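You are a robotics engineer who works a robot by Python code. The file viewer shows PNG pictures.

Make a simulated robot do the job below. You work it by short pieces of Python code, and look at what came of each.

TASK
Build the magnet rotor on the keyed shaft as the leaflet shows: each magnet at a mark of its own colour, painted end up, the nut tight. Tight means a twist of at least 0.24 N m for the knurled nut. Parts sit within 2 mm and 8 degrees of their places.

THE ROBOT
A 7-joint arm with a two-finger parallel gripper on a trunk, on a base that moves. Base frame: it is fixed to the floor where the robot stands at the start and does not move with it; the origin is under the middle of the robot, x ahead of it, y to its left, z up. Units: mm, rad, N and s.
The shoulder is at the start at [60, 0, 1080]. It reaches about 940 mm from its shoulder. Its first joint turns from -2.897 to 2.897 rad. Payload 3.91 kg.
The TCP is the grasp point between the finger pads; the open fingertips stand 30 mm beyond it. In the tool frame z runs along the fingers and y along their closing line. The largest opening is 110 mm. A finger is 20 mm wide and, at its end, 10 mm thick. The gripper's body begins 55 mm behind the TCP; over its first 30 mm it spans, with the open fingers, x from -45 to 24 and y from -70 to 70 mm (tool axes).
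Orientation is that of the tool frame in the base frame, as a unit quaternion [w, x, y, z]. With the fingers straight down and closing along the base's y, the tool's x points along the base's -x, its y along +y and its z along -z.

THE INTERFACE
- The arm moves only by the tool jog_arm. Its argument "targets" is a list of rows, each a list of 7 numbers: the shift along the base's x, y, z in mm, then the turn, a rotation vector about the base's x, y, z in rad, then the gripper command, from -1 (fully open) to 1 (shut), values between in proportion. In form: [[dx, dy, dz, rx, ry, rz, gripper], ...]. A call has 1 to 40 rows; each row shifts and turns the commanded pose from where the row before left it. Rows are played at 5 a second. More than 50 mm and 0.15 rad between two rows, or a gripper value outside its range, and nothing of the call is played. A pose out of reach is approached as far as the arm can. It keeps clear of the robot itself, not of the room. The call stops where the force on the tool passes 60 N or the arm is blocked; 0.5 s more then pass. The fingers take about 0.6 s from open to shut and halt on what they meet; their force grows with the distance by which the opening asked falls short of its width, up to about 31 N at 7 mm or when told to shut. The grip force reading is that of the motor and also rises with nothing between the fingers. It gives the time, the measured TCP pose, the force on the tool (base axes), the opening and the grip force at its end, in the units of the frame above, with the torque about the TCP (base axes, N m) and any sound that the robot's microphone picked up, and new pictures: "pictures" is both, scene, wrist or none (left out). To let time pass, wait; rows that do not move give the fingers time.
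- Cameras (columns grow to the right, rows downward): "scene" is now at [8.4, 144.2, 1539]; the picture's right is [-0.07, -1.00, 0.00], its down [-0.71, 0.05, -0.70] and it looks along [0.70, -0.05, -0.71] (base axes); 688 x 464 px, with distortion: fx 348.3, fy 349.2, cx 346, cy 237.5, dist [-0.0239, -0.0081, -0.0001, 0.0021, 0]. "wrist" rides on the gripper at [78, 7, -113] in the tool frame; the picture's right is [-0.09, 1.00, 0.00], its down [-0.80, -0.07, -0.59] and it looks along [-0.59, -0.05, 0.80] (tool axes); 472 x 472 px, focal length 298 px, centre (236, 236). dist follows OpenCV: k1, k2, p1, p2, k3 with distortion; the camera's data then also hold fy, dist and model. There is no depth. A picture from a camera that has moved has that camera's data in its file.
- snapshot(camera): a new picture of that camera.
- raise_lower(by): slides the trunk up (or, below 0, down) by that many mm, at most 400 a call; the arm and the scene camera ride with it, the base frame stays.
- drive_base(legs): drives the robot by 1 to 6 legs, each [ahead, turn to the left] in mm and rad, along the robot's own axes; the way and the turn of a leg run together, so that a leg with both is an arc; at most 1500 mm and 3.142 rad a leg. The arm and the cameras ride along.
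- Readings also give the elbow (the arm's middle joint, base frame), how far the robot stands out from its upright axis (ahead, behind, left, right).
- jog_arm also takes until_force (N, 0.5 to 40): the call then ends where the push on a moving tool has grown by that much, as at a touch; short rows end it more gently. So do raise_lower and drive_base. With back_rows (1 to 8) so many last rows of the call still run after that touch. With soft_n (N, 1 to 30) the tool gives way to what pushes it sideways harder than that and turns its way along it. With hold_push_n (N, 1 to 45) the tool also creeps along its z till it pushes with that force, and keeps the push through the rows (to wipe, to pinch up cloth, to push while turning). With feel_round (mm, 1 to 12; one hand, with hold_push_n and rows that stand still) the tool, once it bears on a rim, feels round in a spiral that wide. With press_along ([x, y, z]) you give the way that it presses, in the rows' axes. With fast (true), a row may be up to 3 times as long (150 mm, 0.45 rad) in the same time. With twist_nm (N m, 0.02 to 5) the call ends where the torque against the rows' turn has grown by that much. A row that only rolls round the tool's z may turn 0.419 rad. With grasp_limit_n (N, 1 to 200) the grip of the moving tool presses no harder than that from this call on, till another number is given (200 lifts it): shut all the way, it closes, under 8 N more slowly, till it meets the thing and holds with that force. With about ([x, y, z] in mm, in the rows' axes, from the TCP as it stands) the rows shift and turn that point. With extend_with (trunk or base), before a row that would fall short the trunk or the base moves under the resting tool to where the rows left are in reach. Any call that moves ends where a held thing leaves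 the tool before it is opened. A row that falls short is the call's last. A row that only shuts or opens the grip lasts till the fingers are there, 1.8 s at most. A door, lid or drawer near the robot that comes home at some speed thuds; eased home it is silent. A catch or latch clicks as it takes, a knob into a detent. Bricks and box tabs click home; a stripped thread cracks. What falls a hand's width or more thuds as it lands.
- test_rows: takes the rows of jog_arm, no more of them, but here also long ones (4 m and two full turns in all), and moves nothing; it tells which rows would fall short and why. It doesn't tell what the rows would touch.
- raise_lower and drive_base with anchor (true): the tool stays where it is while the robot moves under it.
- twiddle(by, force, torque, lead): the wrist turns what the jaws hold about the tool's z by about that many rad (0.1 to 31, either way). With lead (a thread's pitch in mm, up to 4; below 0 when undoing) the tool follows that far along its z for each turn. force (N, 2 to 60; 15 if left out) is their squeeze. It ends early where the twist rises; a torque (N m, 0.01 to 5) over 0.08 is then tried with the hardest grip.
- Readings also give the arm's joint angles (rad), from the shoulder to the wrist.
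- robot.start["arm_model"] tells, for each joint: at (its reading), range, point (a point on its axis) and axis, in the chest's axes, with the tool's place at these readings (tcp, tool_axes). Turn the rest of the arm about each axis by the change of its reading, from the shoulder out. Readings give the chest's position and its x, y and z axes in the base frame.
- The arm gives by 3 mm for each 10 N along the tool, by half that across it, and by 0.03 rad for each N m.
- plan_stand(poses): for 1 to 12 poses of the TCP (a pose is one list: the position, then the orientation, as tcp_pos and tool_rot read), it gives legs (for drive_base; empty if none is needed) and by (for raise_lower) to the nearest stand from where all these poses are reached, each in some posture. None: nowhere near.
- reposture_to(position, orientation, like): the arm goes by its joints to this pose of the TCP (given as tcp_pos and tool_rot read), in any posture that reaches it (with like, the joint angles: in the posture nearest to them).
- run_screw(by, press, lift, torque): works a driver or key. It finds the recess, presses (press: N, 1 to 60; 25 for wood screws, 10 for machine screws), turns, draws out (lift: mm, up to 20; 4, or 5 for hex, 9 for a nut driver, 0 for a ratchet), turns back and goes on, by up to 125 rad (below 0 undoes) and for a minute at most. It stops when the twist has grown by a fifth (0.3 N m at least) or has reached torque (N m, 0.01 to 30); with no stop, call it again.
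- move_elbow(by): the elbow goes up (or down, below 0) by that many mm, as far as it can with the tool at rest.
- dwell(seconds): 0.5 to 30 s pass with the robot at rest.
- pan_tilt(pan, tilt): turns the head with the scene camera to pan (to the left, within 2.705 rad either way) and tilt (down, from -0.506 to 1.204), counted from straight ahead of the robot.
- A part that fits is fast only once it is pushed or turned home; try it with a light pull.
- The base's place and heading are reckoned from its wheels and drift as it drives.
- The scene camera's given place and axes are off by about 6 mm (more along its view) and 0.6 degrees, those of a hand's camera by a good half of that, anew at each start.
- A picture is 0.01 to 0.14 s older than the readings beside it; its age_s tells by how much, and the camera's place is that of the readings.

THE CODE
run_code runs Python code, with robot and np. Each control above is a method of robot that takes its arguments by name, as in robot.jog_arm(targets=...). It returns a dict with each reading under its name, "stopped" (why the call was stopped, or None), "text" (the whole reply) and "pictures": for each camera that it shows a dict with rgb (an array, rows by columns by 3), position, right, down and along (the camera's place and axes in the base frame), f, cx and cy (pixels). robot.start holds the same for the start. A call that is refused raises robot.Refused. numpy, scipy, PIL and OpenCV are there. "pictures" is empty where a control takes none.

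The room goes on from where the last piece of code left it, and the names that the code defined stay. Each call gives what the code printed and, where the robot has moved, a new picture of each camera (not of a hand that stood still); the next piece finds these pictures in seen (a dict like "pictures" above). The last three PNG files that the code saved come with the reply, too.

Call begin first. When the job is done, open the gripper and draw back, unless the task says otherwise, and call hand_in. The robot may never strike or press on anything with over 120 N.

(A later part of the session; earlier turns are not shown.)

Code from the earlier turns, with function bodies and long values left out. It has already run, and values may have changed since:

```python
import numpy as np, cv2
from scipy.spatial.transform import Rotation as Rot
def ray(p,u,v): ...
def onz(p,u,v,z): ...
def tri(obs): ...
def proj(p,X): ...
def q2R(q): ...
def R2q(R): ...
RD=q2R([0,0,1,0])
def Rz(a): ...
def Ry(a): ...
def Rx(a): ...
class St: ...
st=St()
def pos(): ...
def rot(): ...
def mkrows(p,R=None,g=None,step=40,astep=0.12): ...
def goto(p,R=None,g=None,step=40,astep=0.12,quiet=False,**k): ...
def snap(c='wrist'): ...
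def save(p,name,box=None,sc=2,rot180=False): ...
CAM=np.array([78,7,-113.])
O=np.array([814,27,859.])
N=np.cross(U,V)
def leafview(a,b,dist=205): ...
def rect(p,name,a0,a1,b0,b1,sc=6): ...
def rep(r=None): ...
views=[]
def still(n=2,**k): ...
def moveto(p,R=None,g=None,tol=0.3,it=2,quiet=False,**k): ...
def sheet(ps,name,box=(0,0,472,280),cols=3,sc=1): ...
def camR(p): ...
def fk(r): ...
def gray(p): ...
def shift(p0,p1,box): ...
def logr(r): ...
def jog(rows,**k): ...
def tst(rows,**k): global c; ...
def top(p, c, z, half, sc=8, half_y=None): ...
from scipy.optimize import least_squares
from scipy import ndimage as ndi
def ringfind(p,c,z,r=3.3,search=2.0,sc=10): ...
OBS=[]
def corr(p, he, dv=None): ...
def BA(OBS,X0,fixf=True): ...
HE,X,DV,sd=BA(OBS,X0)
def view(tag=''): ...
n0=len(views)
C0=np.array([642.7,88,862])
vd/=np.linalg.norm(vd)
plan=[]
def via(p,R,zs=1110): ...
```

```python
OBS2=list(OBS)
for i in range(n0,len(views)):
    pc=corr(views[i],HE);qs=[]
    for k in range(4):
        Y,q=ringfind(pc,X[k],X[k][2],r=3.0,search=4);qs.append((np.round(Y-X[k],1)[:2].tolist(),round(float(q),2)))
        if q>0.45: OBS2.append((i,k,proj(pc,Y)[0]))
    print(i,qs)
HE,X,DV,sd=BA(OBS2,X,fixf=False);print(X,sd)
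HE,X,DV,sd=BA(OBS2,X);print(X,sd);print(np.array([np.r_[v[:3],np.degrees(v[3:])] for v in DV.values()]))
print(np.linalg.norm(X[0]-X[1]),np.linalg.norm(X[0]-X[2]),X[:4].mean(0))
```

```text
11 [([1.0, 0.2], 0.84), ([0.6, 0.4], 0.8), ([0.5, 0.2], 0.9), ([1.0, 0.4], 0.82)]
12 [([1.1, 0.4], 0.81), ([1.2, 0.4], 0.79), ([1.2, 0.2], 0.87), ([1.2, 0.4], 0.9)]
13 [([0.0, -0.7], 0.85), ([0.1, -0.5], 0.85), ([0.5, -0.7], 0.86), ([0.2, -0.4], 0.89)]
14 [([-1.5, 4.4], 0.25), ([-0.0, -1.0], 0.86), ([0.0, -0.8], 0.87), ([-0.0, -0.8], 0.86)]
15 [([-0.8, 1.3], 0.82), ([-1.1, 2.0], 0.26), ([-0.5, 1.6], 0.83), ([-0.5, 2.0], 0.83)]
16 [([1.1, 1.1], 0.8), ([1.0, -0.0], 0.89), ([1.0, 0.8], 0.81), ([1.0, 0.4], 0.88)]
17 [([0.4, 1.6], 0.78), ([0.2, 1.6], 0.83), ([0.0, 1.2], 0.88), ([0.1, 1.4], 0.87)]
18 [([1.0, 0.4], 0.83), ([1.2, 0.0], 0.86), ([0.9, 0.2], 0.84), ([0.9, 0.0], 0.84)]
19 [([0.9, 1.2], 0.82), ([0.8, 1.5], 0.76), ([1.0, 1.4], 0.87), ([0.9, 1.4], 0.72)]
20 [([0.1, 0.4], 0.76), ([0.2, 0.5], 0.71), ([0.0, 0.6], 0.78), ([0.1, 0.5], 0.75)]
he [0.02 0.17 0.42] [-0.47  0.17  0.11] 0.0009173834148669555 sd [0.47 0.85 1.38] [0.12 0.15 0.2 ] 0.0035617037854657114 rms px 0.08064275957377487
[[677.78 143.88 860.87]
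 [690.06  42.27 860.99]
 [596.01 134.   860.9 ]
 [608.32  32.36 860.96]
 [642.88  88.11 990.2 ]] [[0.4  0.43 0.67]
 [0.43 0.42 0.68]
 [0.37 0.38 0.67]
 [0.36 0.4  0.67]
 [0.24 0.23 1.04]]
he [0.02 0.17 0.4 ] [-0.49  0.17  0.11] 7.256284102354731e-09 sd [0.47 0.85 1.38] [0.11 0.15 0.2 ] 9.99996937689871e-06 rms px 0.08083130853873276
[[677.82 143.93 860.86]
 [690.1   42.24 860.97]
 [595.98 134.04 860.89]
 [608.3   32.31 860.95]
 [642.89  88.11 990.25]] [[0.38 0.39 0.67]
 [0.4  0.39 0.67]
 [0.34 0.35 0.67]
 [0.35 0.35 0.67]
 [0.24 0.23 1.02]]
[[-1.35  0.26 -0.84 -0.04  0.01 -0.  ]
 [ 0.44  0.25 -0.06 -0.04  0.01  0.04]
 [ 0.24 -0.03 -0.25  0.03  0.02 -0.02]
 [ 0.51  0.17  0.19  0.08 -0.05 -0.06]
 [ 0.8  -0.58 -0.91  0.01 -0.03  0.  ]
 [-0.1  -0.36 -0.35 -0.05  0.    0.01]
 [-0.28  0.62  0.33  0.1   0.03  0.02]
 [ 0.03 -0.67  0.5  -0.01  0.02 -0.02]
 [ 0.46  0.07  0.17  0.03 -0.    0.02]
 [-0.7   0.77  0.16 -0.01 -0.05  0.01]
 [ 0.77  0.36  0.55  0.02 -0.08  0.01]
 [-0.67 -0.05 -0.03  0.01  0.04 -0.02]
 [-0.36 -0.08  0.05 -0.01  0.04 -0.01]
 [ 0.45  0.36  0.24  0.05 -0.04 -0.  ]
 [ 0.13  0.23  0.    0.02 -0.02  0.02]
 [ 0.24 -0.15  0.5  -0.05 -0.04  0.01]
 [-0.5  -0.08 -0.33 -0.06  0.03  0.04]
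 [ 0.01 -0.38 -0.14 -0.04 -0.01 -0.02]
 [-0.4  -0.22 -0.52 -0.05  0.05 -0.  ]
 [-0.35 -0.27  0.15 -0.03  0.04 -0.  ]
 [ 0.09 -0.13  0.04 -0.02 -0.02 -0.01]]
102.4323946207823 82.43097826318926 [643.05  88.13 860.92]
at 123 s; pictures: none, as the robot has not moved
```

```python
SH=np.array([643.0,88.1]);SCREWS=X[:4].copy()
def cam(i): return corr(views[i],HE,DV.get(i))
def plane(p,o,a,b,ar,br,sc=8):
    # image right = a, image up = b
    aa,bb=np.meshgrid(ar[0]+(np.arange(int((ar[1]-ar[0])*sc))+.5)/sc,br[1]-(np.arange(int((br[1]-br[0])*sc))+.5)/sc)
    Xs=np.array(o,float)+aa[...,None]*np.array(a)+bb[...,None]*np.array(b)
    uv=proj(p,Xs.reshape(-1,3)).reshape(aa.shape+(2,)).astype(np.float32)
    return cv2.remap(p['rgb'],uv[...,0],uv[...,1],cv2.INTER_CUBIC)
def side(p,c,zr,half,sc=8,ticks=True,gam=1.0):
    d=np.array([c[0],c[1],0])-p['position'];d[2]=0;d/=np.linalg.norm(d);a=np.cross(d,[0,0,1])
    im=plane(p,[c[0],c[1],0],a,[0,0,1],(-half,half),zr,sc)
    im=np.ascontiguousarray((255*(im/255.)**gam).astype(np.uint8))
    if ticks:
        for z in range(int(np.ceil(zr[0]/5)*5),int(zr[1]),5):
            y=int((zr[1]-z)*sc);cv2.line(im,(0,y),(12,y),(255,255,0),1)
            if z%10==0: cv2.putText(im,str(z),(14,y+4),0,0.4,(255,255,0),1)
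        for x in range(-int(half//5*5),int(half),5):
            cv2.line(im,(int((x+half)*sc),0),(int((x+half)*sc),10 if x else 25),(255,255,0),1)
    return im
sheet([side(cam(i),SH,(875,1005),22,gam=.7) for i in (11,16,19,15)],'a.png',cols=4)
sheet([(255*(top(cam(12),SH,z,20,sc=14)/255.)**.7).astype(np.uint8) for z in (905,955)],'b.png',cols=2)
print([cam(i)['position'] for i in (11,16,19,15,12)])
```

```text
[array([ 413.47,   97.94, 1118.32]), array([ 631.61, -138.65, 1117.63]), array([ 652.04,  318.1 , 1118.1 ]), array([ 524.81,  266.33, 1168.91]), array([ 645.61,   94.81, 1193.51])]
at 123 s; pictures: a.png, b.png
```

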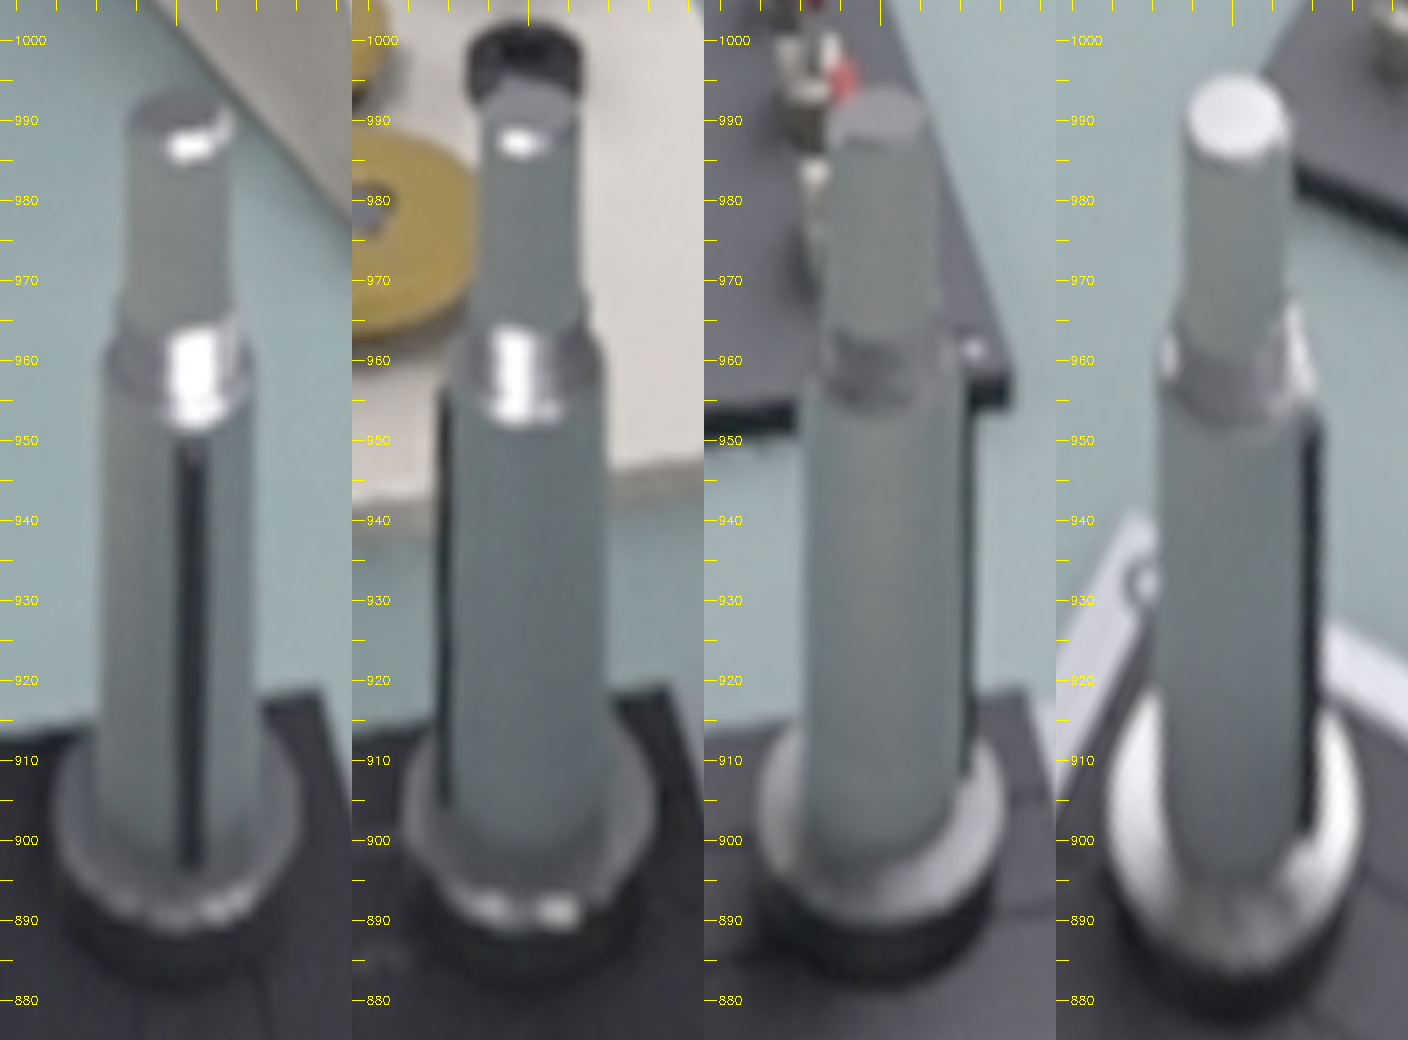

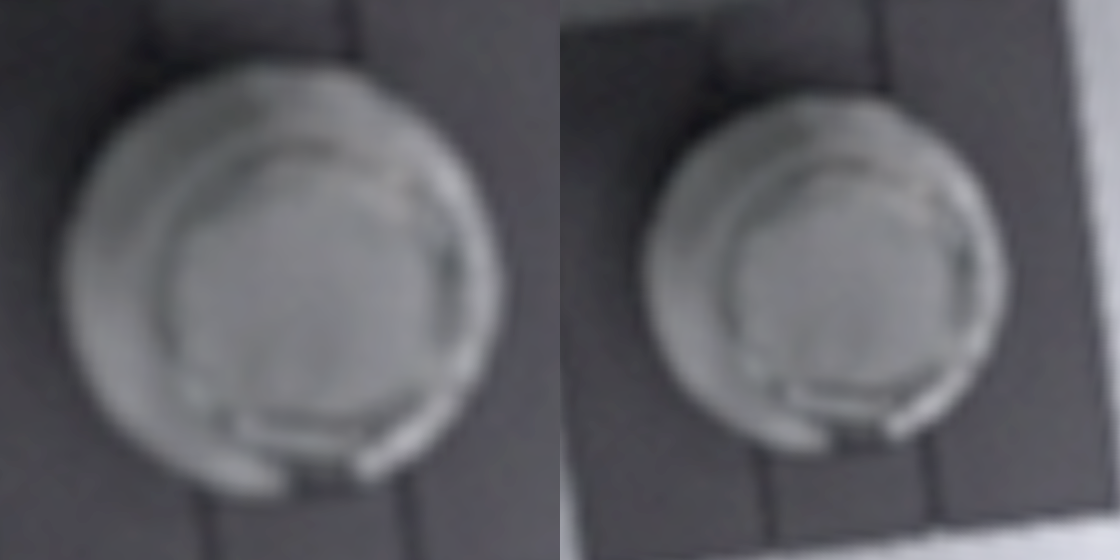

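```python
n1=len(views)
for p_,yaw in [((660,325,1040),0),((630,340,1000),90),((630,300,1000),-90),((600,325,1000),0),((660,250,960),0),((650,325,960),0),((705,405,980),0)]:
    via(p_,Rz(yaw)*RD,zs=1045 if len(views)==n1 else 1000);view('tray')
sheet(views[n1:],'a.png')
```

```text
t 136.5 pos [632.2, 302.9, 999.8] eul [-101.44    0.27   -0.22] F [-0.1, -0.4, 0.2] T [0.01, 0.0, -0.01] w 109.8 gf 0.2 stop None {'out of reach, approached as far as the arm can': 'row 26 (row 26: joint 7 at its end (1 is at the shoulder); short by 1.0 mm and 0.07 rad)'}
Traceback (most recent call last):
  File "code22", line 4, in <module>
    via(p_,Rz(yaw)*RD,zs=1045 if len(views)==n1 else 1000);view('tray')
    ~~~^^^^^^^^^^^^^^^^^^^^^^^^^^^^^^^^^^^^^^^^^^^^^^^^^^^
  File "code18", line 6, in via
    if r['stopped'] or any('reach' in k for k in r): rep(); raise RuntimeError('short')
                                                            ^^^^^^^^^^^^^^^^^^^^^^^^^^^
RuntimeError: short
at 137 s; pictures: scene, wrist
```

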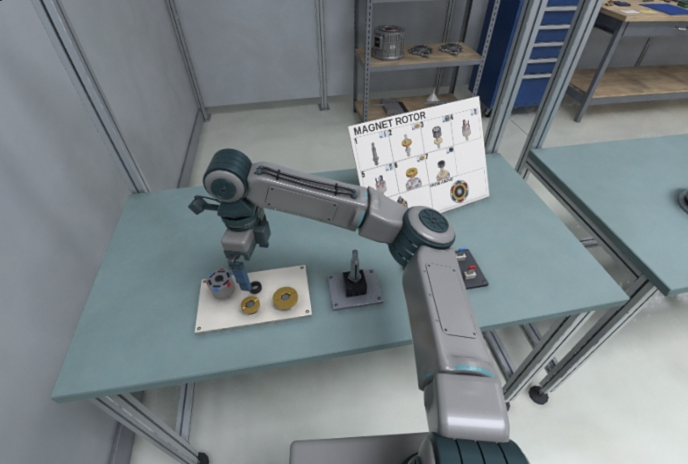

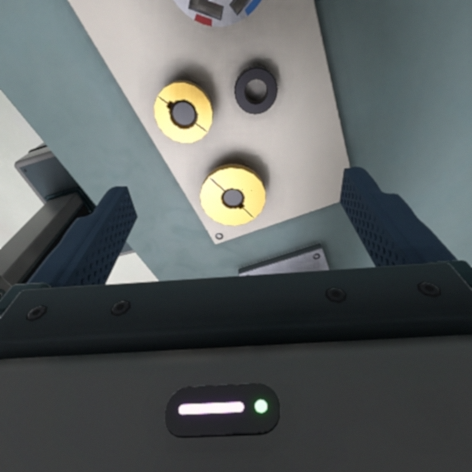

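```python
print(st.r['text'])
still(2);view('tray')
st.yaw=258.6
def yawnow():
    y=(rot()*RD.inv()).as_euler('ZYX',degrees=True)[0]
    y+=360*round((st.yaw-y)/360);st.yaw=y;return y
def chk(r):
    if r['stopped'] or any('reach' in k for k in r): rep(); raise RuntimeError('short/stopped')
def mv(p,yaw=None,g=None,step=40,astep=0.14,settle=1,**k):
    y0=yawnow();yaw=y0 if yaw is None else yaw
    g=st.g if g is None else g
    d=np.array(p,float)-pos()
    tilt=(Rz(y0)*RD*rot().inv()).as_rotvec()
    da=np.radians(yaw-y0)
    n=int(max(1,np.ceil(np.linalg.norm(d)/step),np.ceil((abs(da)+np.linalg.norm(tilt))/astep)))
    rows=[list(d/n)+list(Rz(np.degrees(da)*(i+.5)/n).apply(tilt)/n+[0,0,da/n])+[g] for i in range(n)]+[[0]*6+[g]]*settle
    while rows:
        m=min(40,len(rows));r=jog(rows[:m],**k);st.yaw+=np.degrees(sum(w[5] for w in rows[:m]));rows=rows[m:];chk(r)
    return r
mv((630,325,1000),180);view('tray')
for p_,yaw in [((600,325,1000),0),((660,250,960),0),((650,325,960),0),((705,405,980),0)]:
    a=pos();mv((p_[0],p_[1],1000),yaw);mv(p_,yaw);view('tray')
rep()
sheet(views[n1:],'a.png')
```

```text
time: 136.5
tcp_pos: [632.2, 302.9, 999.8]
tool_rot: [0.0, 0.774, 0.633, -0.003]
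force: [-0.1, -0.4, 0.2]
wrist_torque: [0.01, 0.0, -0.01]
gripper_width: 109.8
grip_force: 0.2
joint angles: [0.155, 1.602, 1.901, 1.667, -1.567, 1.904, -3.007]
elbow: [573.0, -25.5, 1091.1]
out of reach, approached as far as the arm can: row 26 (row 26: joint 7 at its end (1 is at the shoulder); short by 1.0 mm and 0.07 rad)
joints allow a turn about the tool's z of: [5.934, 0.0]
trunk travel left (down, up): [-525.0, 85.0]
robot x, y, heading: [133.2, -3.6, -0.003]
stands out: [571.0, 250.0, 406.0, 258.0]
chest position: [131.3, -0.4, 1092.6]
chest axes: [[1.0, -0.0017, 0.0001], [0.0017, 1.0, 0.0], [-0.0001, 0.0, 1.0]]
head pan, tilt: [-0.066, 0.794]
t 151.2 pos [705.2, 402.8, 980.6] eul [-0.11  0.11 -0.11] F [-0.7, -0.1, -0.2] T [0.03, 0.0, -0.02] w 109.8 gf 0.0 stop None {}
at 151 s; pictures: scene, wrist, a.png
```

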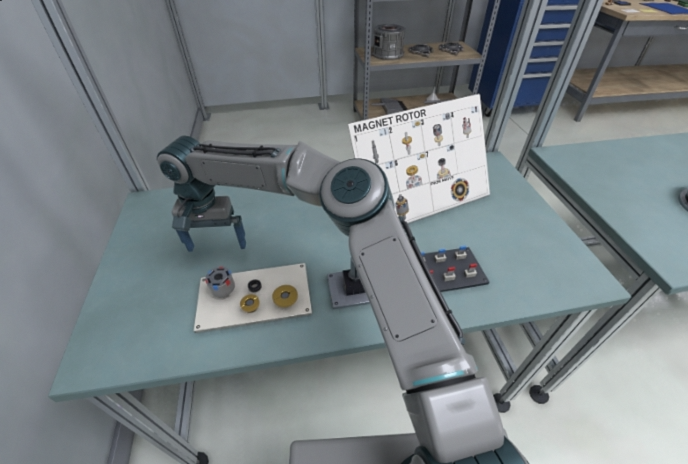

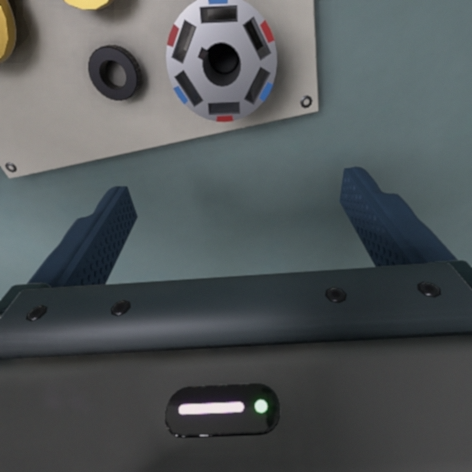

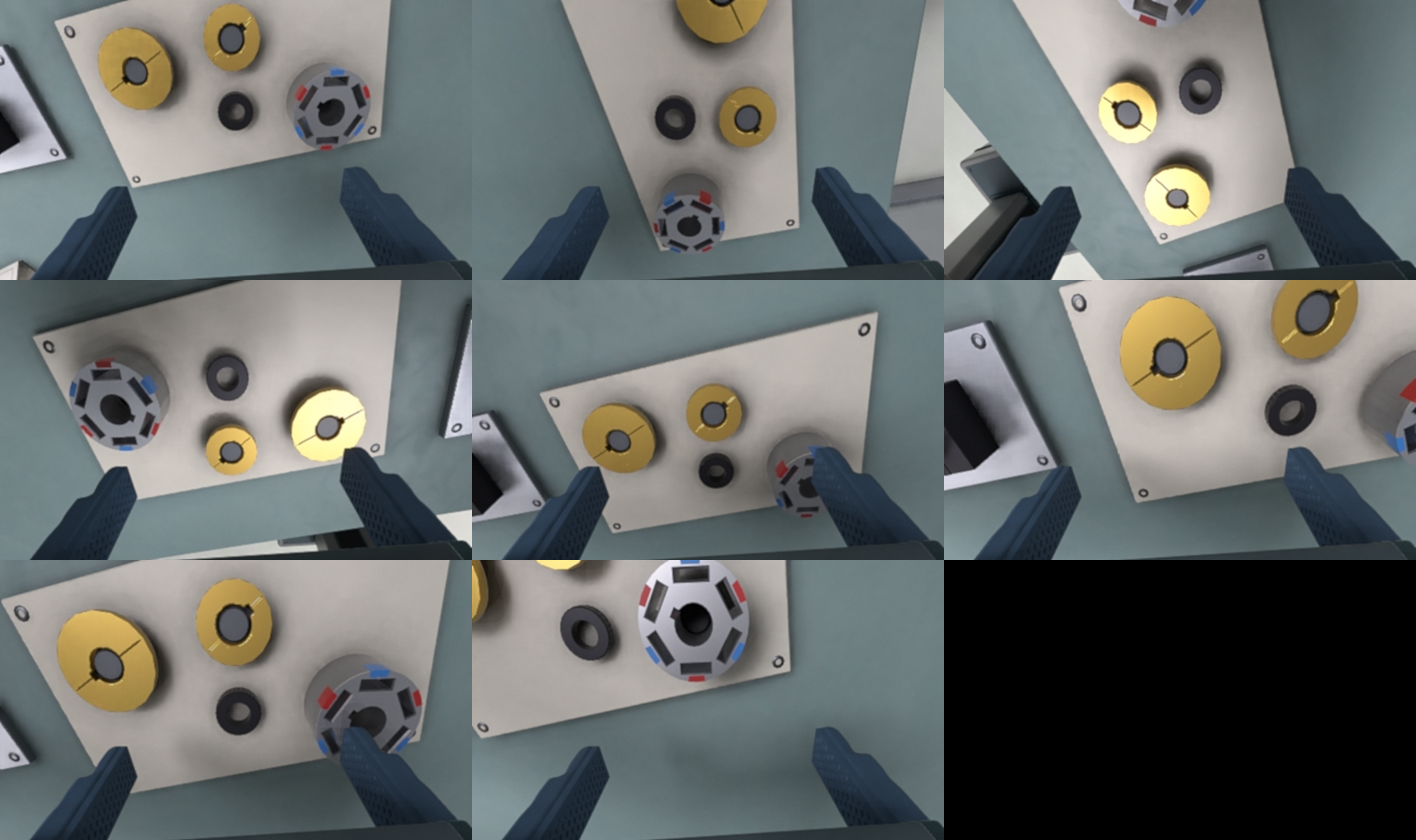

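```python
print(st.r['joint angles'],st.r['elbow'])
mv((660,340,1020),0)
r=robot.move_elbow(by=300);st.r=r;print(r['text'])
for i in range(n1,len(views)): print(i,views[i]['tcp'],cam(i)['position'])
T=lambda i,u,v:(cam(n1+i),u,v)
print('big',tri([T(0,135,70),T(2,233,198),T(3,329,147),T(4,146,160),T(5,226,78),T(6,107,105)]))
print('small',tri([T(0,231,38),T(1,275,118),T(2,184,114),T(3,231,172),T(4,242,134),T(6,233,64)]))
print('nut',tri([T(0,236,112),T(1,203,120),T(2,256,91),T(3,227,99),T(4,244,192),T(6,238,154)]))
print('core',tri([T(0,331,111),T(1,217,227),T(3,116,129),T(7,222,62)]))
print('screwA',tri([T(0,70,32),T(3,375,167),T(4,82,121),T(5,134,22),T(6,21,52)]))
print('screwB',tri([T(0,372,130),T(3,48,66),T(7,306,102)]))
```

```text
[-0.168, 1.208, 1.232, 1.098, -1.091, 1.459, 1.175] [541.2, 93.9, 1208.0]
time: 154.3
tcp_pos: [658.9, 341.5, 1021.1]
tool_rot: [0.002, 0.0, 1.0, -0.002]
force: [-0.1, -0.3, 0.8]
wrist_torque: [0.02, 0.01, -0.02]
gripper_width: 109.8
grip_force: 0.1
joint angles: [-0.517, 0.642, 0.18, 1.456, -0.129, 1.051, 0.723]
elbow: [415.3, 129.9, 1365.7]
out of reach, approached as far as the arm can: row 1
trunk travel left (down, up): [-530.0, 80.0]
robot x, y, heading: [133.2, -3.6, -0.003]
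stands out: [583.0, 250.0, 413.0, 258.0]
chest position: [132.1, -0.1, 1085.8]
chest axes: [[1.0, -0.0016, 0.0001], [0.0016, 1.0, -0.0004], [-0.0001, 0.0004, 1.0]]
head pan, tilt: [-0.066, 0.794]
21 [ 659.9  326.4 1039.9] [ 580.27  333.19 1153.87]
22 [ 629.7  340.8 1000.5] [ 624.01  262.17 1113.67]
23 [632.3 302.9 999.4] [ 654.51  377.84 1112.77]
24 [ 629.   324.  1000.8] [ 707.33  318.11 1114.18]
25 [600.1 325.9 998.9] [ 521.27  331.79 1112.37]
26 [660.6 252.1 959.9] [ 581.37  258.49 1072.28]
27 [652.2 325.3 962.9] [ 574.37  332.79 1075.67]
28 [705.2 402.8 980.6] [ 627.37  410.49 1092.77]
big (array([612.12, 249.47, 877.89]), [1.4, 0.79, 0.5, 0.75, 1.05, 0.66])
small (array([597.49, 329.71, 877.83]), [1.22, 0.73, 1.11, 0.74, 0.27, 0.64])
nut (array([653.69, 327.96, 870.06]), [1.27, 0.8, 0.88, 0.36, 1.23, 0.93])
core (array([649.13, 402.47, 911.8 ]), [0.89, 1.45, 1.05, 1.73])
screwA (array([581.55, 199.12, 858.71]), [0.71, 0.24, 0.54, 0.55, 0.8])
screwB (array([684.36, 458.08, 861.23]), [0.96, 0.84, 1.27])
at 154 s; pictures: scene, wrist
```

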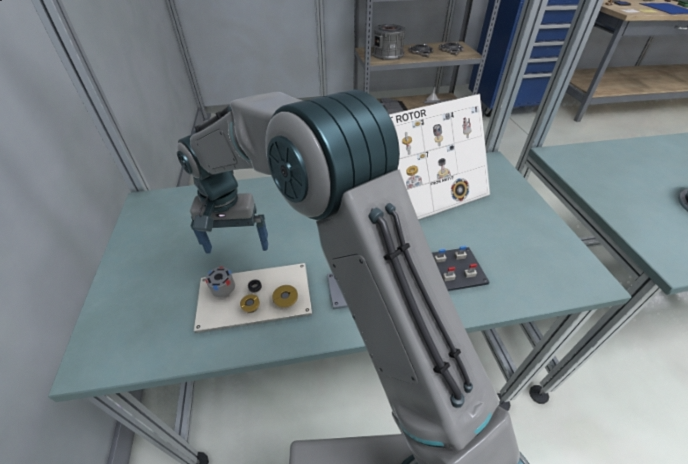

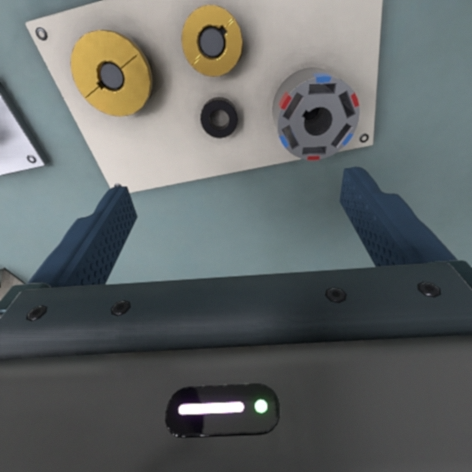

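```python
def BA2(OBS,X0,sp=0.6,sr=0.0015):
    ids=sorted({o[0] for o in OBS});nX=len(X0)
    def res(x):
        X=x[:3*nX].reshape(-1,3);dv=x[3*nX:].reshape(-1,6)
        cams={i:corr(views[i],HE,dv[n]) for n,i in enumerate(ids)}
        r=[(proj(cams[i],X[k])[0]-uv)/0.2 for i,k,uv in OBS]
        return np.concatenate(r+[(dv[:,:3]/sp).ravel(),(dv[:,3:]/sr).ravel()])
    s=least_squares(res,np.concatenate([np.ravel(X0),np.zeros(6*len(ids))]),loss='soft_l1',x_scale='jac')
    print('rms px',np.sqrt(np.mean(s.fun[:2*len(OBS)]**2))*.2)
    DV.update(zip(ids,s.x[3*nX:].reshape(-1,6)))
    return s.x[:3*nX].reshape(-1,3)
def inimg(p,Xw,m=8):
    u,v=proj(p,Xw)[0];return m<u<472-m and m<v<260
def findscrews(ids,Xs,r=3.0,search=3,qmin=0.6):
    ob=[]
    for i in ids:
        pc=cam(i)
        for k,x in enumerate(Xs):
            if not inimg(pc,x): continue
            Y,q=ringfind(pc,x,x[2],r=r,search=search)
            if q>qmin: ob.append((i,k,proj(pc,Y)[0]))
    return ob
view('tray')
TS=np.array([[581.5,199.1,860],[684.4,458.1,860],onz(cam(n1+4),145,247,860),onz(cam(n1+4),392,49,860)])
ids=range(n1,len(views))
ob=findscrews(ids,TS);print([(o[0],o[1]) for o in ob]);TS=BA2(ob,TS);print(TS)
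sheet([top(cam(26),(612,249.5),878,35,sc=9),top(cam(27),(597.5,329.7),878,35,sc=9),top(cam(28),(649,402.5),912,35,sc=9),top(cam(27),(653.7,328),870,35,sc=9)],'a.png',cols=2)
sheet([side(cam(11),(612,249.5),(840,910),40,sc=6),side(cam(14),(612,249.5),(840,910),40,sc=6),side(cam(16),(612,249.5),(840,910),40,sc=6),side(cam(14),(597.5,329.7),(840,910),40,sc=6),side(cam(14),(649,402.5),(850,920),40,sc=6),side(cam(14),(653.7,328),(840,910),40,sc=6)],'b.png',cols=3)
```

```text
[(21, 0), (21, 1), (21, 2), (22, 3), (23, 0), (24, 0), (24, 1), (25, 0), (25, 2), (25, 3), (26, 0), (26, 2), (27, 0), (28, 1), (28, 2), (29, 0), (29, 1)]
rms px 0.03563314451322606
[[582.02 200.01 860.42]
 [684.48 457.88 860.82]
 [714.11 215.63 860.33]
 [552.77 442.06 860.66]]
at 154 s; pictures: a.png, b.png
```

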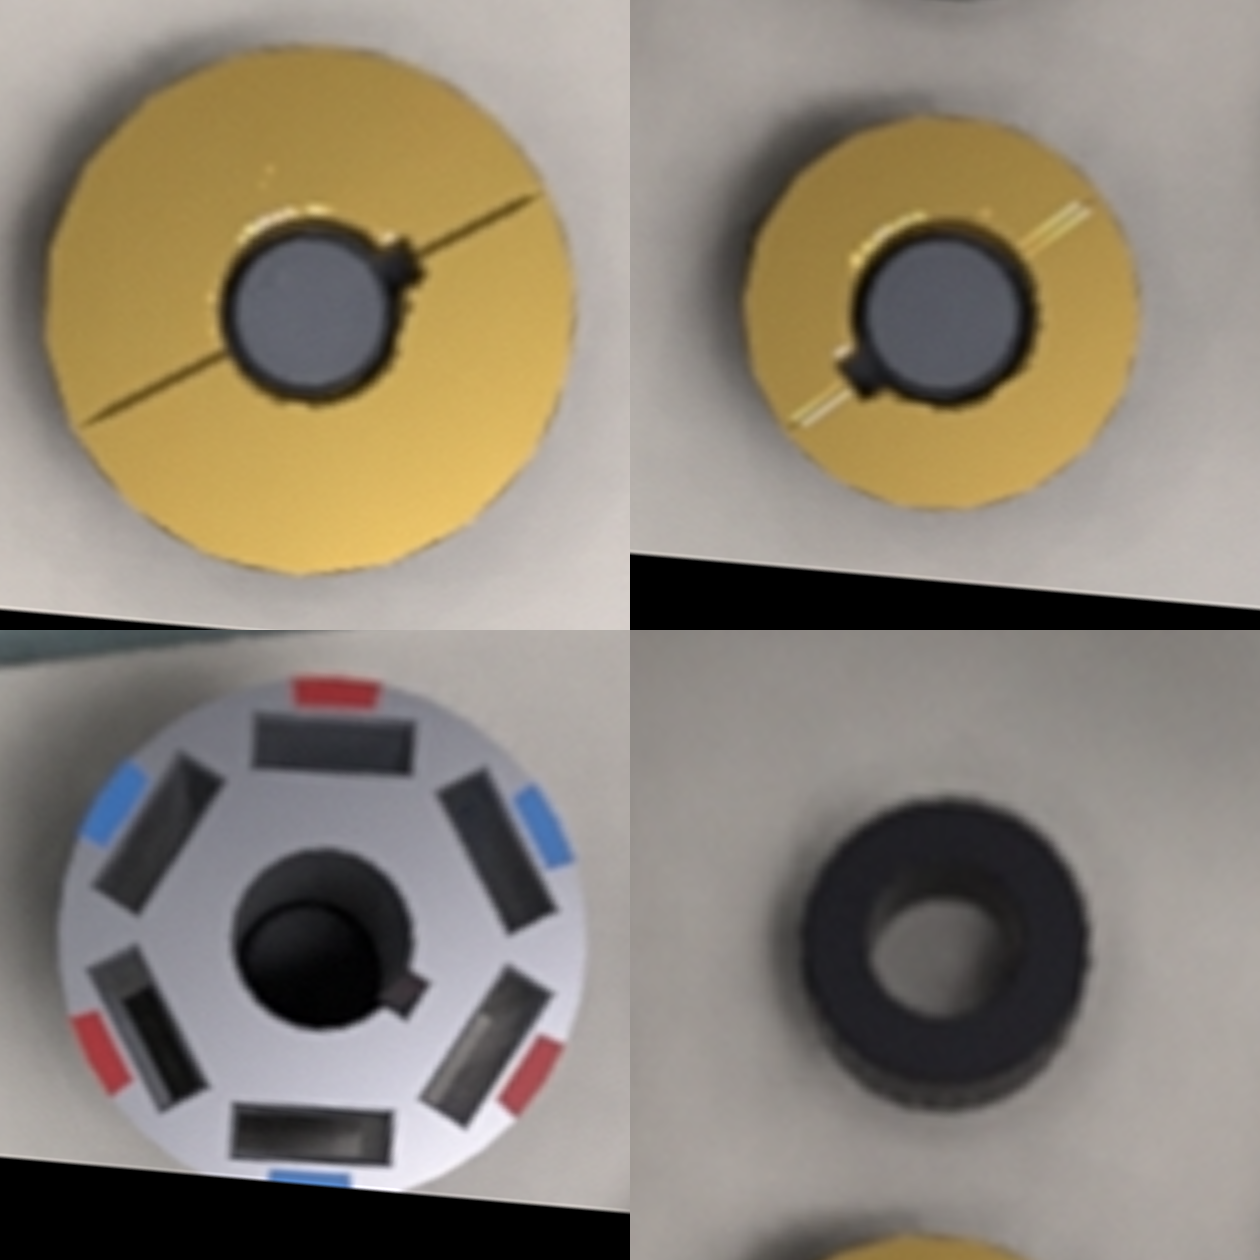

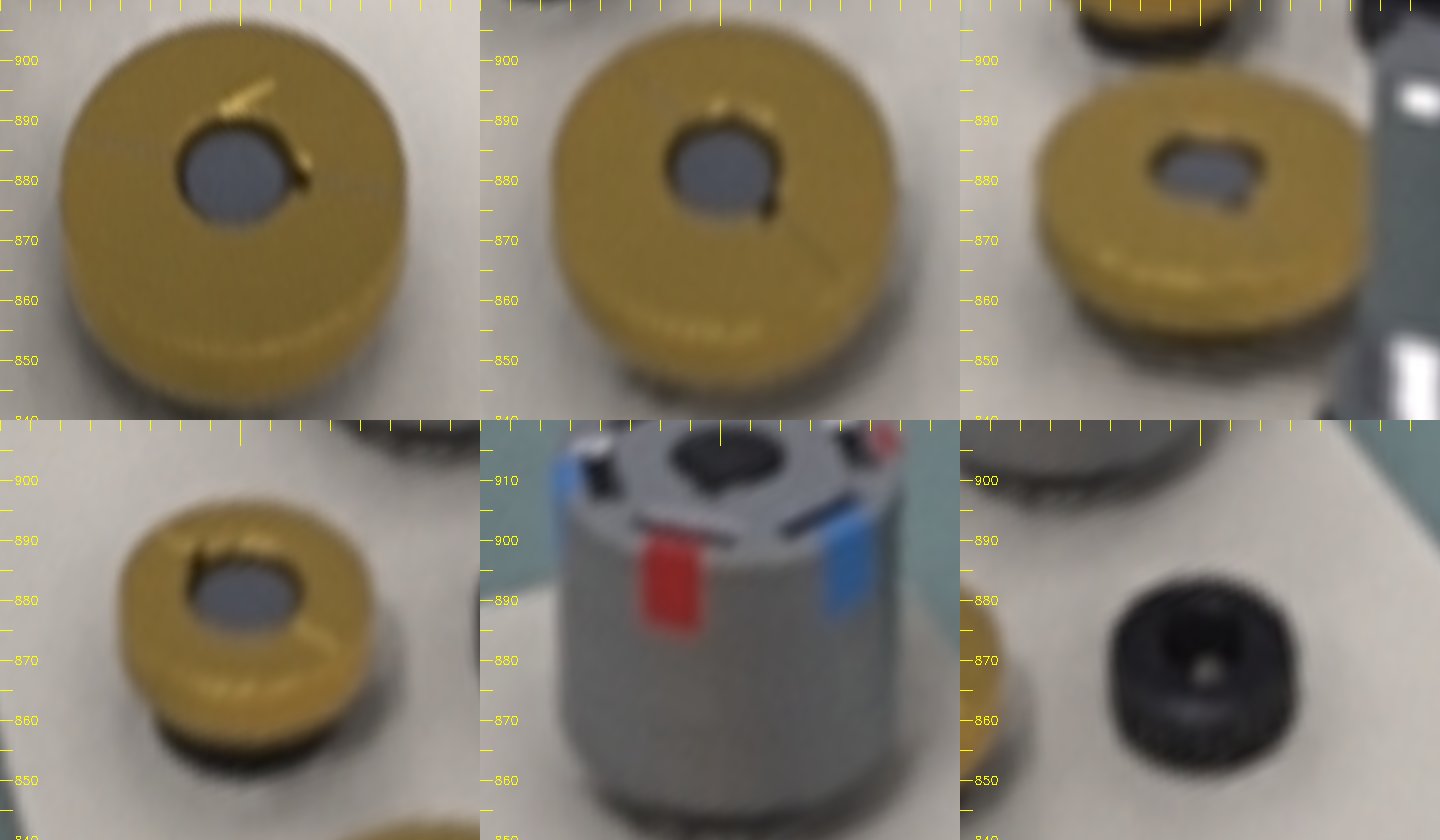

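```python
def samp(p,uv):
    im=p['rgb'].astype(np.float32)
    sh=uv.shape[:-1];u=uv.reshape(-1,2)
    return np.stack([ndi.map_coordinates(im[...,k],[u[:,1],u[:,0]],order=3 if False else 1,mode='nearest') for k in range(3)],-1).reshape(sh+(3,))
FM=None
def edgepts(p,c,r,w=2.0,arc='far',n=72,thr=12,keep=None):
    th=np.linspace(0,2*np.pi,n,endpoint=False);dirs=np.stack([np.cos(th),np.sin(th),0*th],1)
    d=np.array(c)-p['position'];d[2]=0
    if arc in('far','near'):
        s_=dirs@d
        m=(s_>-r*0.8) if arc=='far' else (s_<-r*1.2)
        if arc=='far' and np.linalg.norm(d)>r: m=s_>-r*0.5+0.1*np.linalg.norm(d)
        dirs=dirs[m]
    if keep is not None: dirs=dirs[keep(dirs)]
    t=np.arange(-w,w+.01,0.1)
    P=np.array(c)+dirs[:,None,:]*(r+t)[None,:,None]
    uv=proj(p,P.reshape(-1,3)).reshape(len(dirs),len(t),2)
    I=ndi.gaussian_filter1d(samp(p,uv),3,axis=1,order=1,mode='nearest')*10
    G=np.linalg.norm(I,axis=2);out=[]
    for k in range(len(dirs)):
        j=G[k].argmax()
        if 1<j<len(t)-2 and G[k,j]>thr and 3<uv[k,j,0]<468 and 3<uv[k,j,1]<262:
            a,b,c_=G[k,j-1:j+2];f=0.5*(a-c_)/(a-2*b+c_)
            out.append(uv[k,j]+f*(uv[k,j+1]-uv[k,j-1])/2)
    return np.array(out).reshape(-1,2)
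def rays(p,uv):
    d=np.outer((uv[:,0]-p['cx'])/p['f'],p['right'])+np.outer((uv[:,1]-p['cy'])/p['f'],p['down'])+p['along'];return d
def onzs(p,uv,z):
    d=rays(p,uv);return p['position']+d*((z-p['position'][2])/d[:,2])[:,None]
def fitcirc(ps,c,r,arc='far',fixz=False,fixr=False,w=2.0,thr=12,keep=None,pr=True):
    x=np.array([*c,r],float)
    for it in range(3):
        E=[(p,edgepts(p,x[:3],x[3],w if it==0 else min(w,1.2),arc,thr=thr,keep=keep)) for p in ps];E=[e for e in E if len(e[1])]
        def res(y):
            return np.concatenate([np.linalg.norm(onzs(p,uv,y[2])[:,:2]-y[:2],axis=1)-y[3] for p,uv in E]+[[(y[2]-c[2])*(100 if fixz else 0.01),(y[3]-r)*(100 if fixr else .01)]])
        s=least_squares(res,x,loss='cauchy',f_scale=0.15);x=s.x
    if pr: print('circ',x,'n',len(s.fun),'med',round(float(np.median(abs(s.fun))),3))
    return x
cs=[cam(i) for i in range(21,30)]
BIG=fitcirc(cs,(612.3,250,879),29.3);fitcirc(cs,(612.3,250,879),8.5,arc='all',w=1)
SML=fitcirc(cs,(597.5,330,879),22);fitcirc(cs,(597.5,330,879),8.5,arc='all',w=1)
COR=fitcirc(cs,(649.5,402,913),29.3);fitcirc(cs,(649.5,402,913),10,arc='all',w=1)
NUT=fitcirc(cs,(654,328,872),15.7)
```

```text
circ [612.46 250.06 879.91  29.09] n 294 med 0.178
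circ [612.28 250.17 878.37   8.14] n 504 med 0.112
circ [597.66 329.66 879.93  21.56] n 341 med 0.165
circ [597.62 329.69 877.65   8.2 ] n 578 med 0.132
circ [649.7  402.01 912.82  28.96] n 237 med 0.158
circ [649.72 402.08 912.35  10.03] n 439 med 0.15
circ [653.58 327.62 870.82  15.89] n 327 med 0.159
at 154 s; pictures: none, as the robot has not moved
```

```python
n2=len(views)
mv((660,340,1060),0);mv((680,-130,1060),7);view('mag')
for p_,yaw in [((690,-135,990),7),((620,-140,990),7),((670,-110,990),-60),((670,-170,990),90),((680,-140,990),140)]:
    mv(p_,yaw);view('mag')
rep();print(st.r['elbow'],st.r['joint angles'])
sheet(views[n2:],'a.png')
```

```text
t 168.1 pos [679.8, -140.1, 989.7] eul [139.87   0.23  -0.28] F [0.3, 0.2, -0.3] T [-0.02, -0.03, -0.02] w 109.8 gf 0.0 stop None {}
[382.6, -141.0, 1384.2] [0.707, 0.581, 0.579, 1.778, -0.4, 0.902, -2.393]
at 168 s; pictures: scene, wrist, a.png
```

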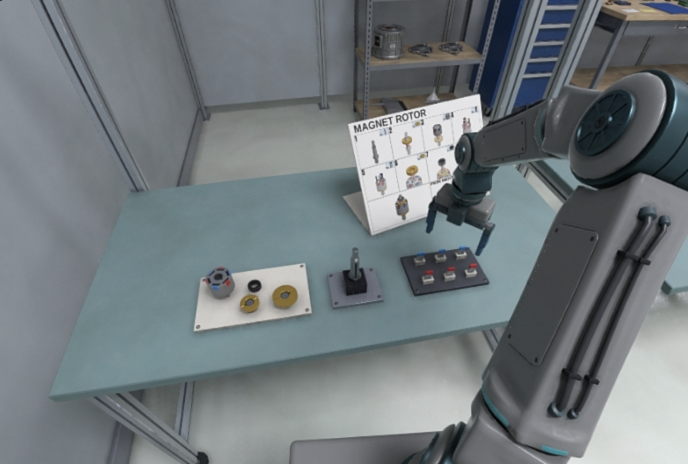

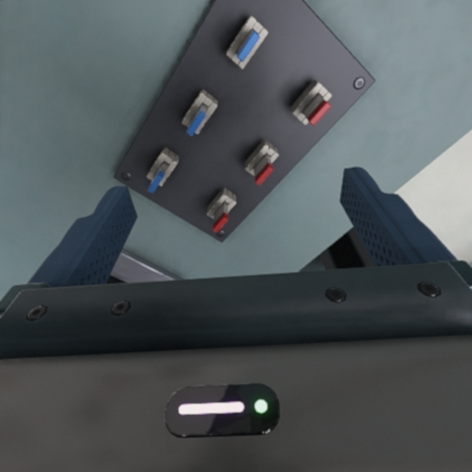

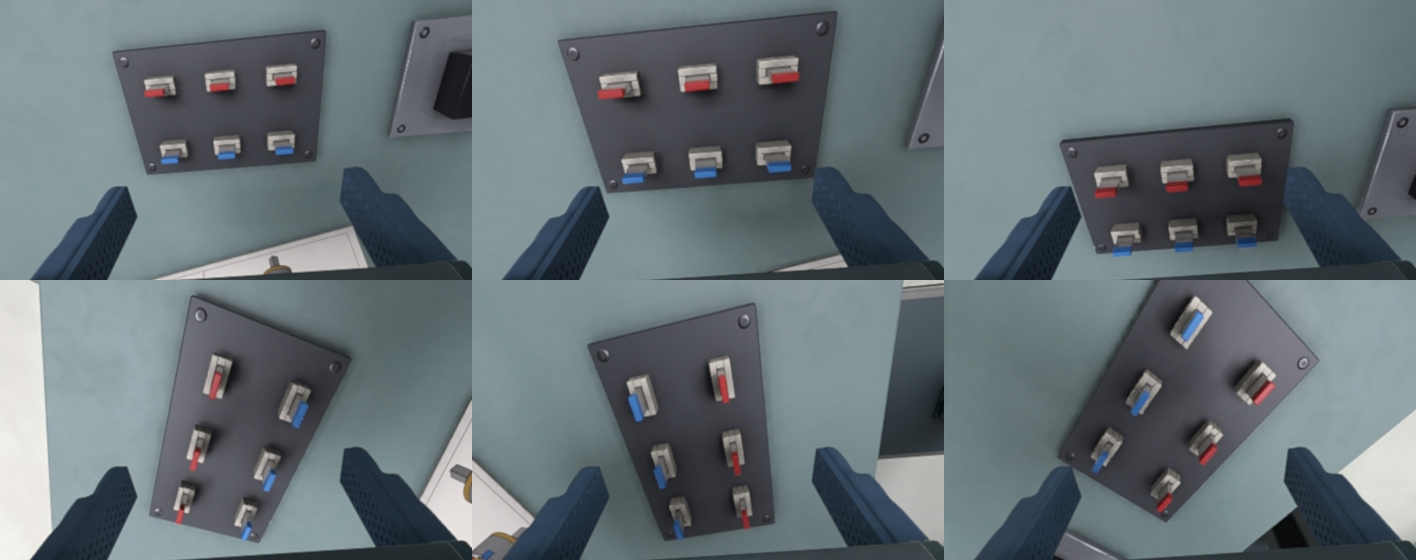

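```python
T=lambda i,u,v:(cam(n2+i),u,v)
MS=np.array([tri([T(1,350,28),T(3,201,35),T(0,315,43)])[0],tri([T(1,101,53),T(4,272,41),T(5,359,83)])[0],tri([T(1,141,184),T(4,131,75),T(0,152,167)])[0],tri([T(3,334,87),T(5,126,176),T(0,309,156)])[0]]);print(MS)
ob=findscrews(range(n2,len(views)),MS,qmin=0.4,search=2);print([(o[0],o[1]) for o in ob]);MS=BA2(ob,MS);print(MS)
print(tri([T(0,220,87),T(1,225,86),T(2,233,188),T(3,196,180),T(4,265,185),T(5,265,175)]))
sheet([top(cam(n2+1),(680,-138),899,55,sc=6,half_y=85),top(cam(n2+5),(680,-138),899,55,sc=6,half_y=85)],'a.png',cols=1)
sheet([side(cam(n2+2),(650,-142),(850,915),25,sc=9),side(cam(n2+2),(709,-135),(850,915),25,sc=9),side(cam(15),(645,-88),(850,915),25,sc=9)],'b.png',cols=3)
```

```text
[[ 618.39  -58.49  855.28]
 [ 639.2  -231.99  858.11]
 [ 740.84 -219.29  859.56]
 [ 721.3   -46.48  858.69]]
[(30, 3), (31, 3), (32, 3), (33, 3)]
rms px 0.03449243473298707
[[ 630.33  -59.76  850.63]
 [ 638.18 -235.77  864.57]
 [ 747.42 -216.71  856.76]
 [ 721.85  -45.87  859.76]]
(array([ 650.31, -142.4 ,  897.45]), [0.7, 0.37, 1.39, 0.32, 0.81, 1.42])
at 168 s; pictures: a.png, b.png
```

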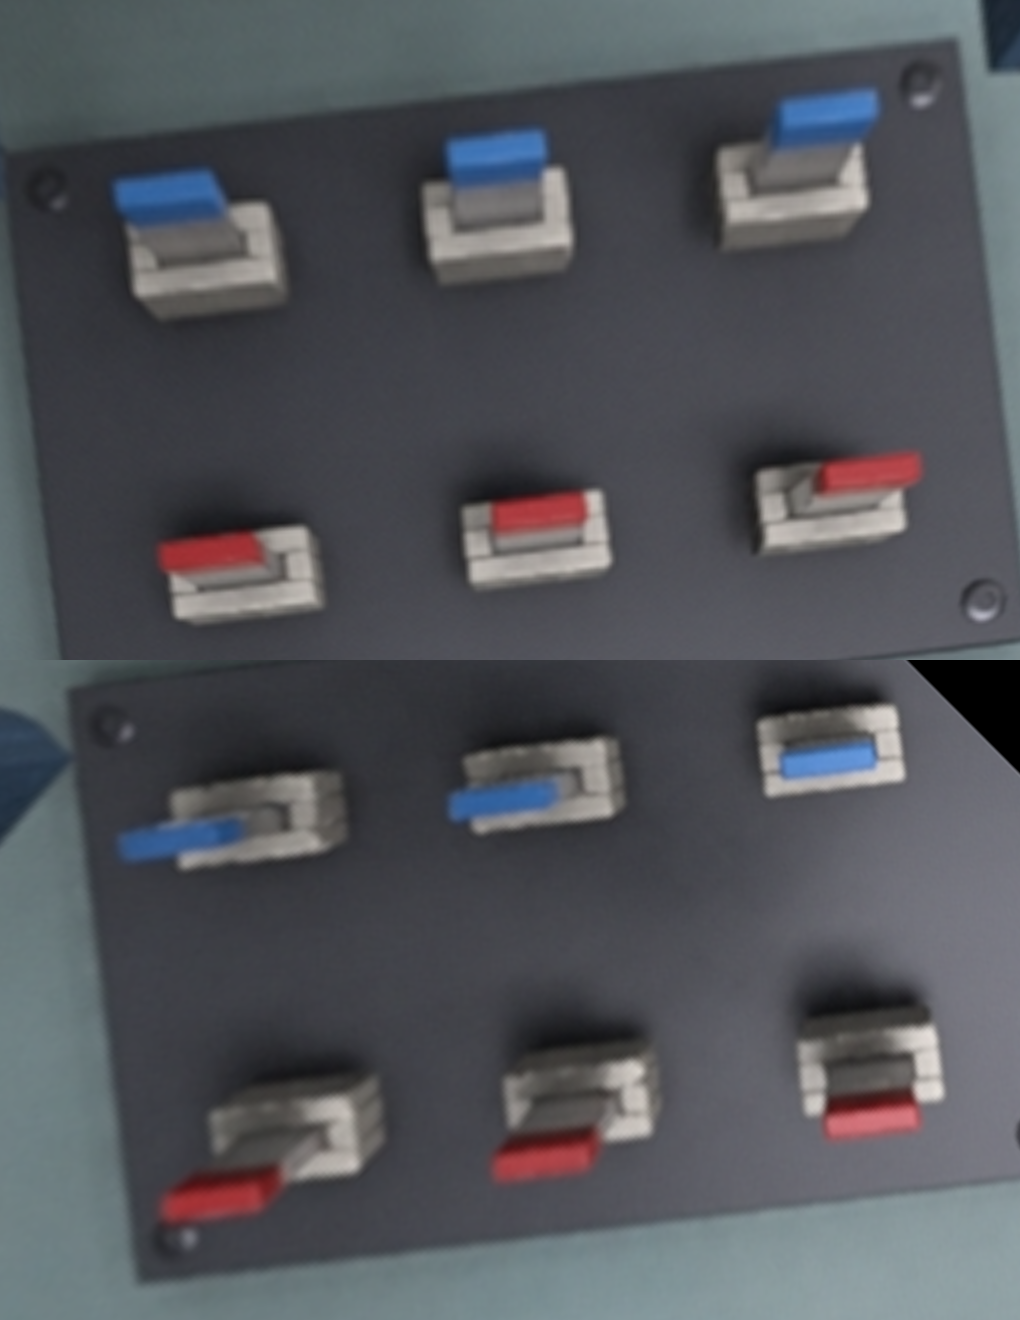

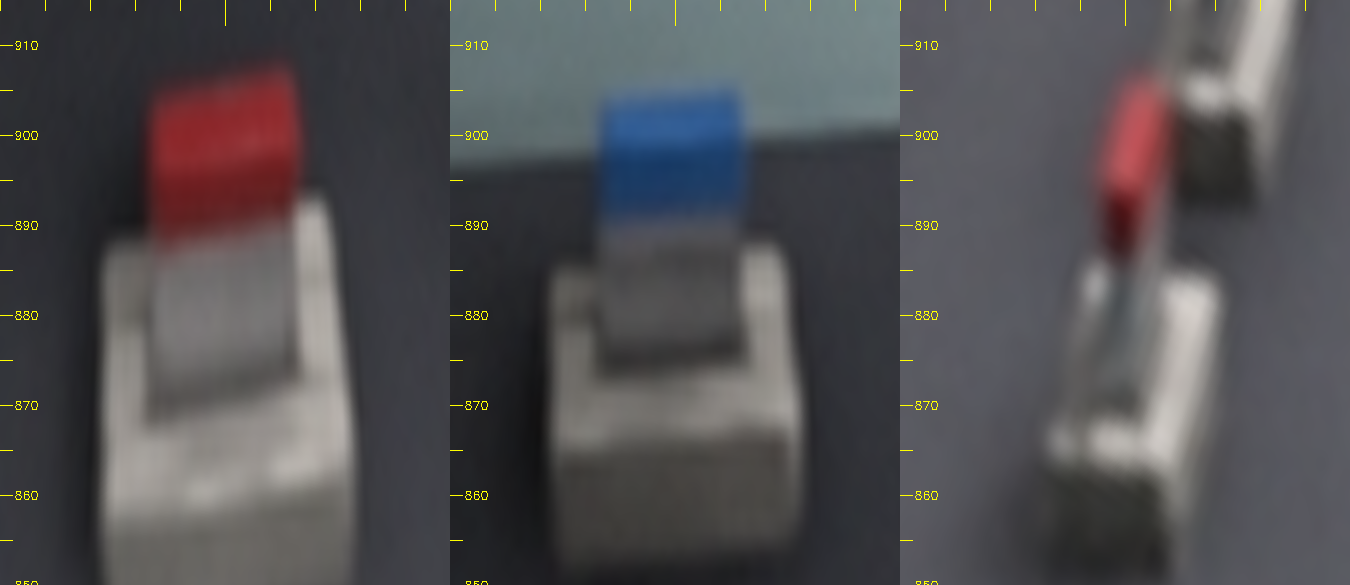

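```python
# camera in the tool frame (mean of nominal + calibration)
Rs=Rot.from_quat([(q2R(p['q']).inv()*camR(p)).as_quat() for p in views]).mean()
ts=np.mean([q2R(p['q']).inv().apply(p['position']-p['tcp']) for p in views],0);print(ts)
RTC=Rs*Rot.from_rotvec(HE[3:6]);TTC=ts+Rs.apply(HE[:3])
def toolcam(p):
    M=RTC.as_matrix();q=dict(p);q.update(position=TTC.copy(),right=M[:,0],down=M[:,1],along=M[:,2]);return q
def toolpose(pc):
    R=camR(pc)*RTC.inv();return pc['position']-R.apply(TTC),R
def gw(w): return 1-2*w/110.
mv((660,-100,1060),117);mv((612,250,1060),117);mv((612,250,960),117)
ims=[]
for w in (60,16,0):
    jog([[0]*6+[gw(w)]]*3);p=view('grip');rep()
    tc=toolcam(p);im=cv2.resize(p['rgb'][150:290,130:350],None,fx=4,fy=4,interpolation=cv2.INTER_CUBIC)
    ww=st.r['gripper_width']/2
    for sgn in(-1,1):
        for P in [(10,sgn*ww,30),(-10,sgn*ww,30),(10,sgn*ww,20),(-10,sgn*ww,20),(10,sgn*ww,0),(-10,sgn*ww,0),(10,sgn*(ww+10),30)]:
            u,v=proj(tc,P)[0];cv2.circle(im,(int((u-130+.5)*4),int((v-150+.5)*4)),2,(255,255,0),-1)
    ims.append((255*(im/255.)**.7).astype(np.uint8))
sheet(ims,'a.png',cols=2)
```

```text
[  78.73    6.94 -113.18]
t 174.0 pos [612.5, 250.5, 959.7] eul [117.07   0.2    0.12] F [-0.5, -0.4, -0.1] T [0.05, 0.01, 0.02] w 60.2 gf 0.1 stop None {'mean force': [0.12, 0.08, 0.39]}
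t 175.4 pos [612.0, 250.9, 959.5] eul [117.07   0.2    0.12] F [0.6, -0.4, 0.8] T [0.0, 0.03, -0.01] w 15.8 gf 0.1 stop None {'mean force': [0.04, 0.13, 0.15]}
t 176.4 pos [612.0, 251.0, 959.3] eul [117.07   0.2    0.12] F [-0.5, 0.8, 0.4] T [-0.01, -0.01, -0.02] w 0.1 gf 24.0 stop None {'mean force': [-0.15, 0.01, -0.01]}
at 176 s; pictures: scene, wrist, a.png
```

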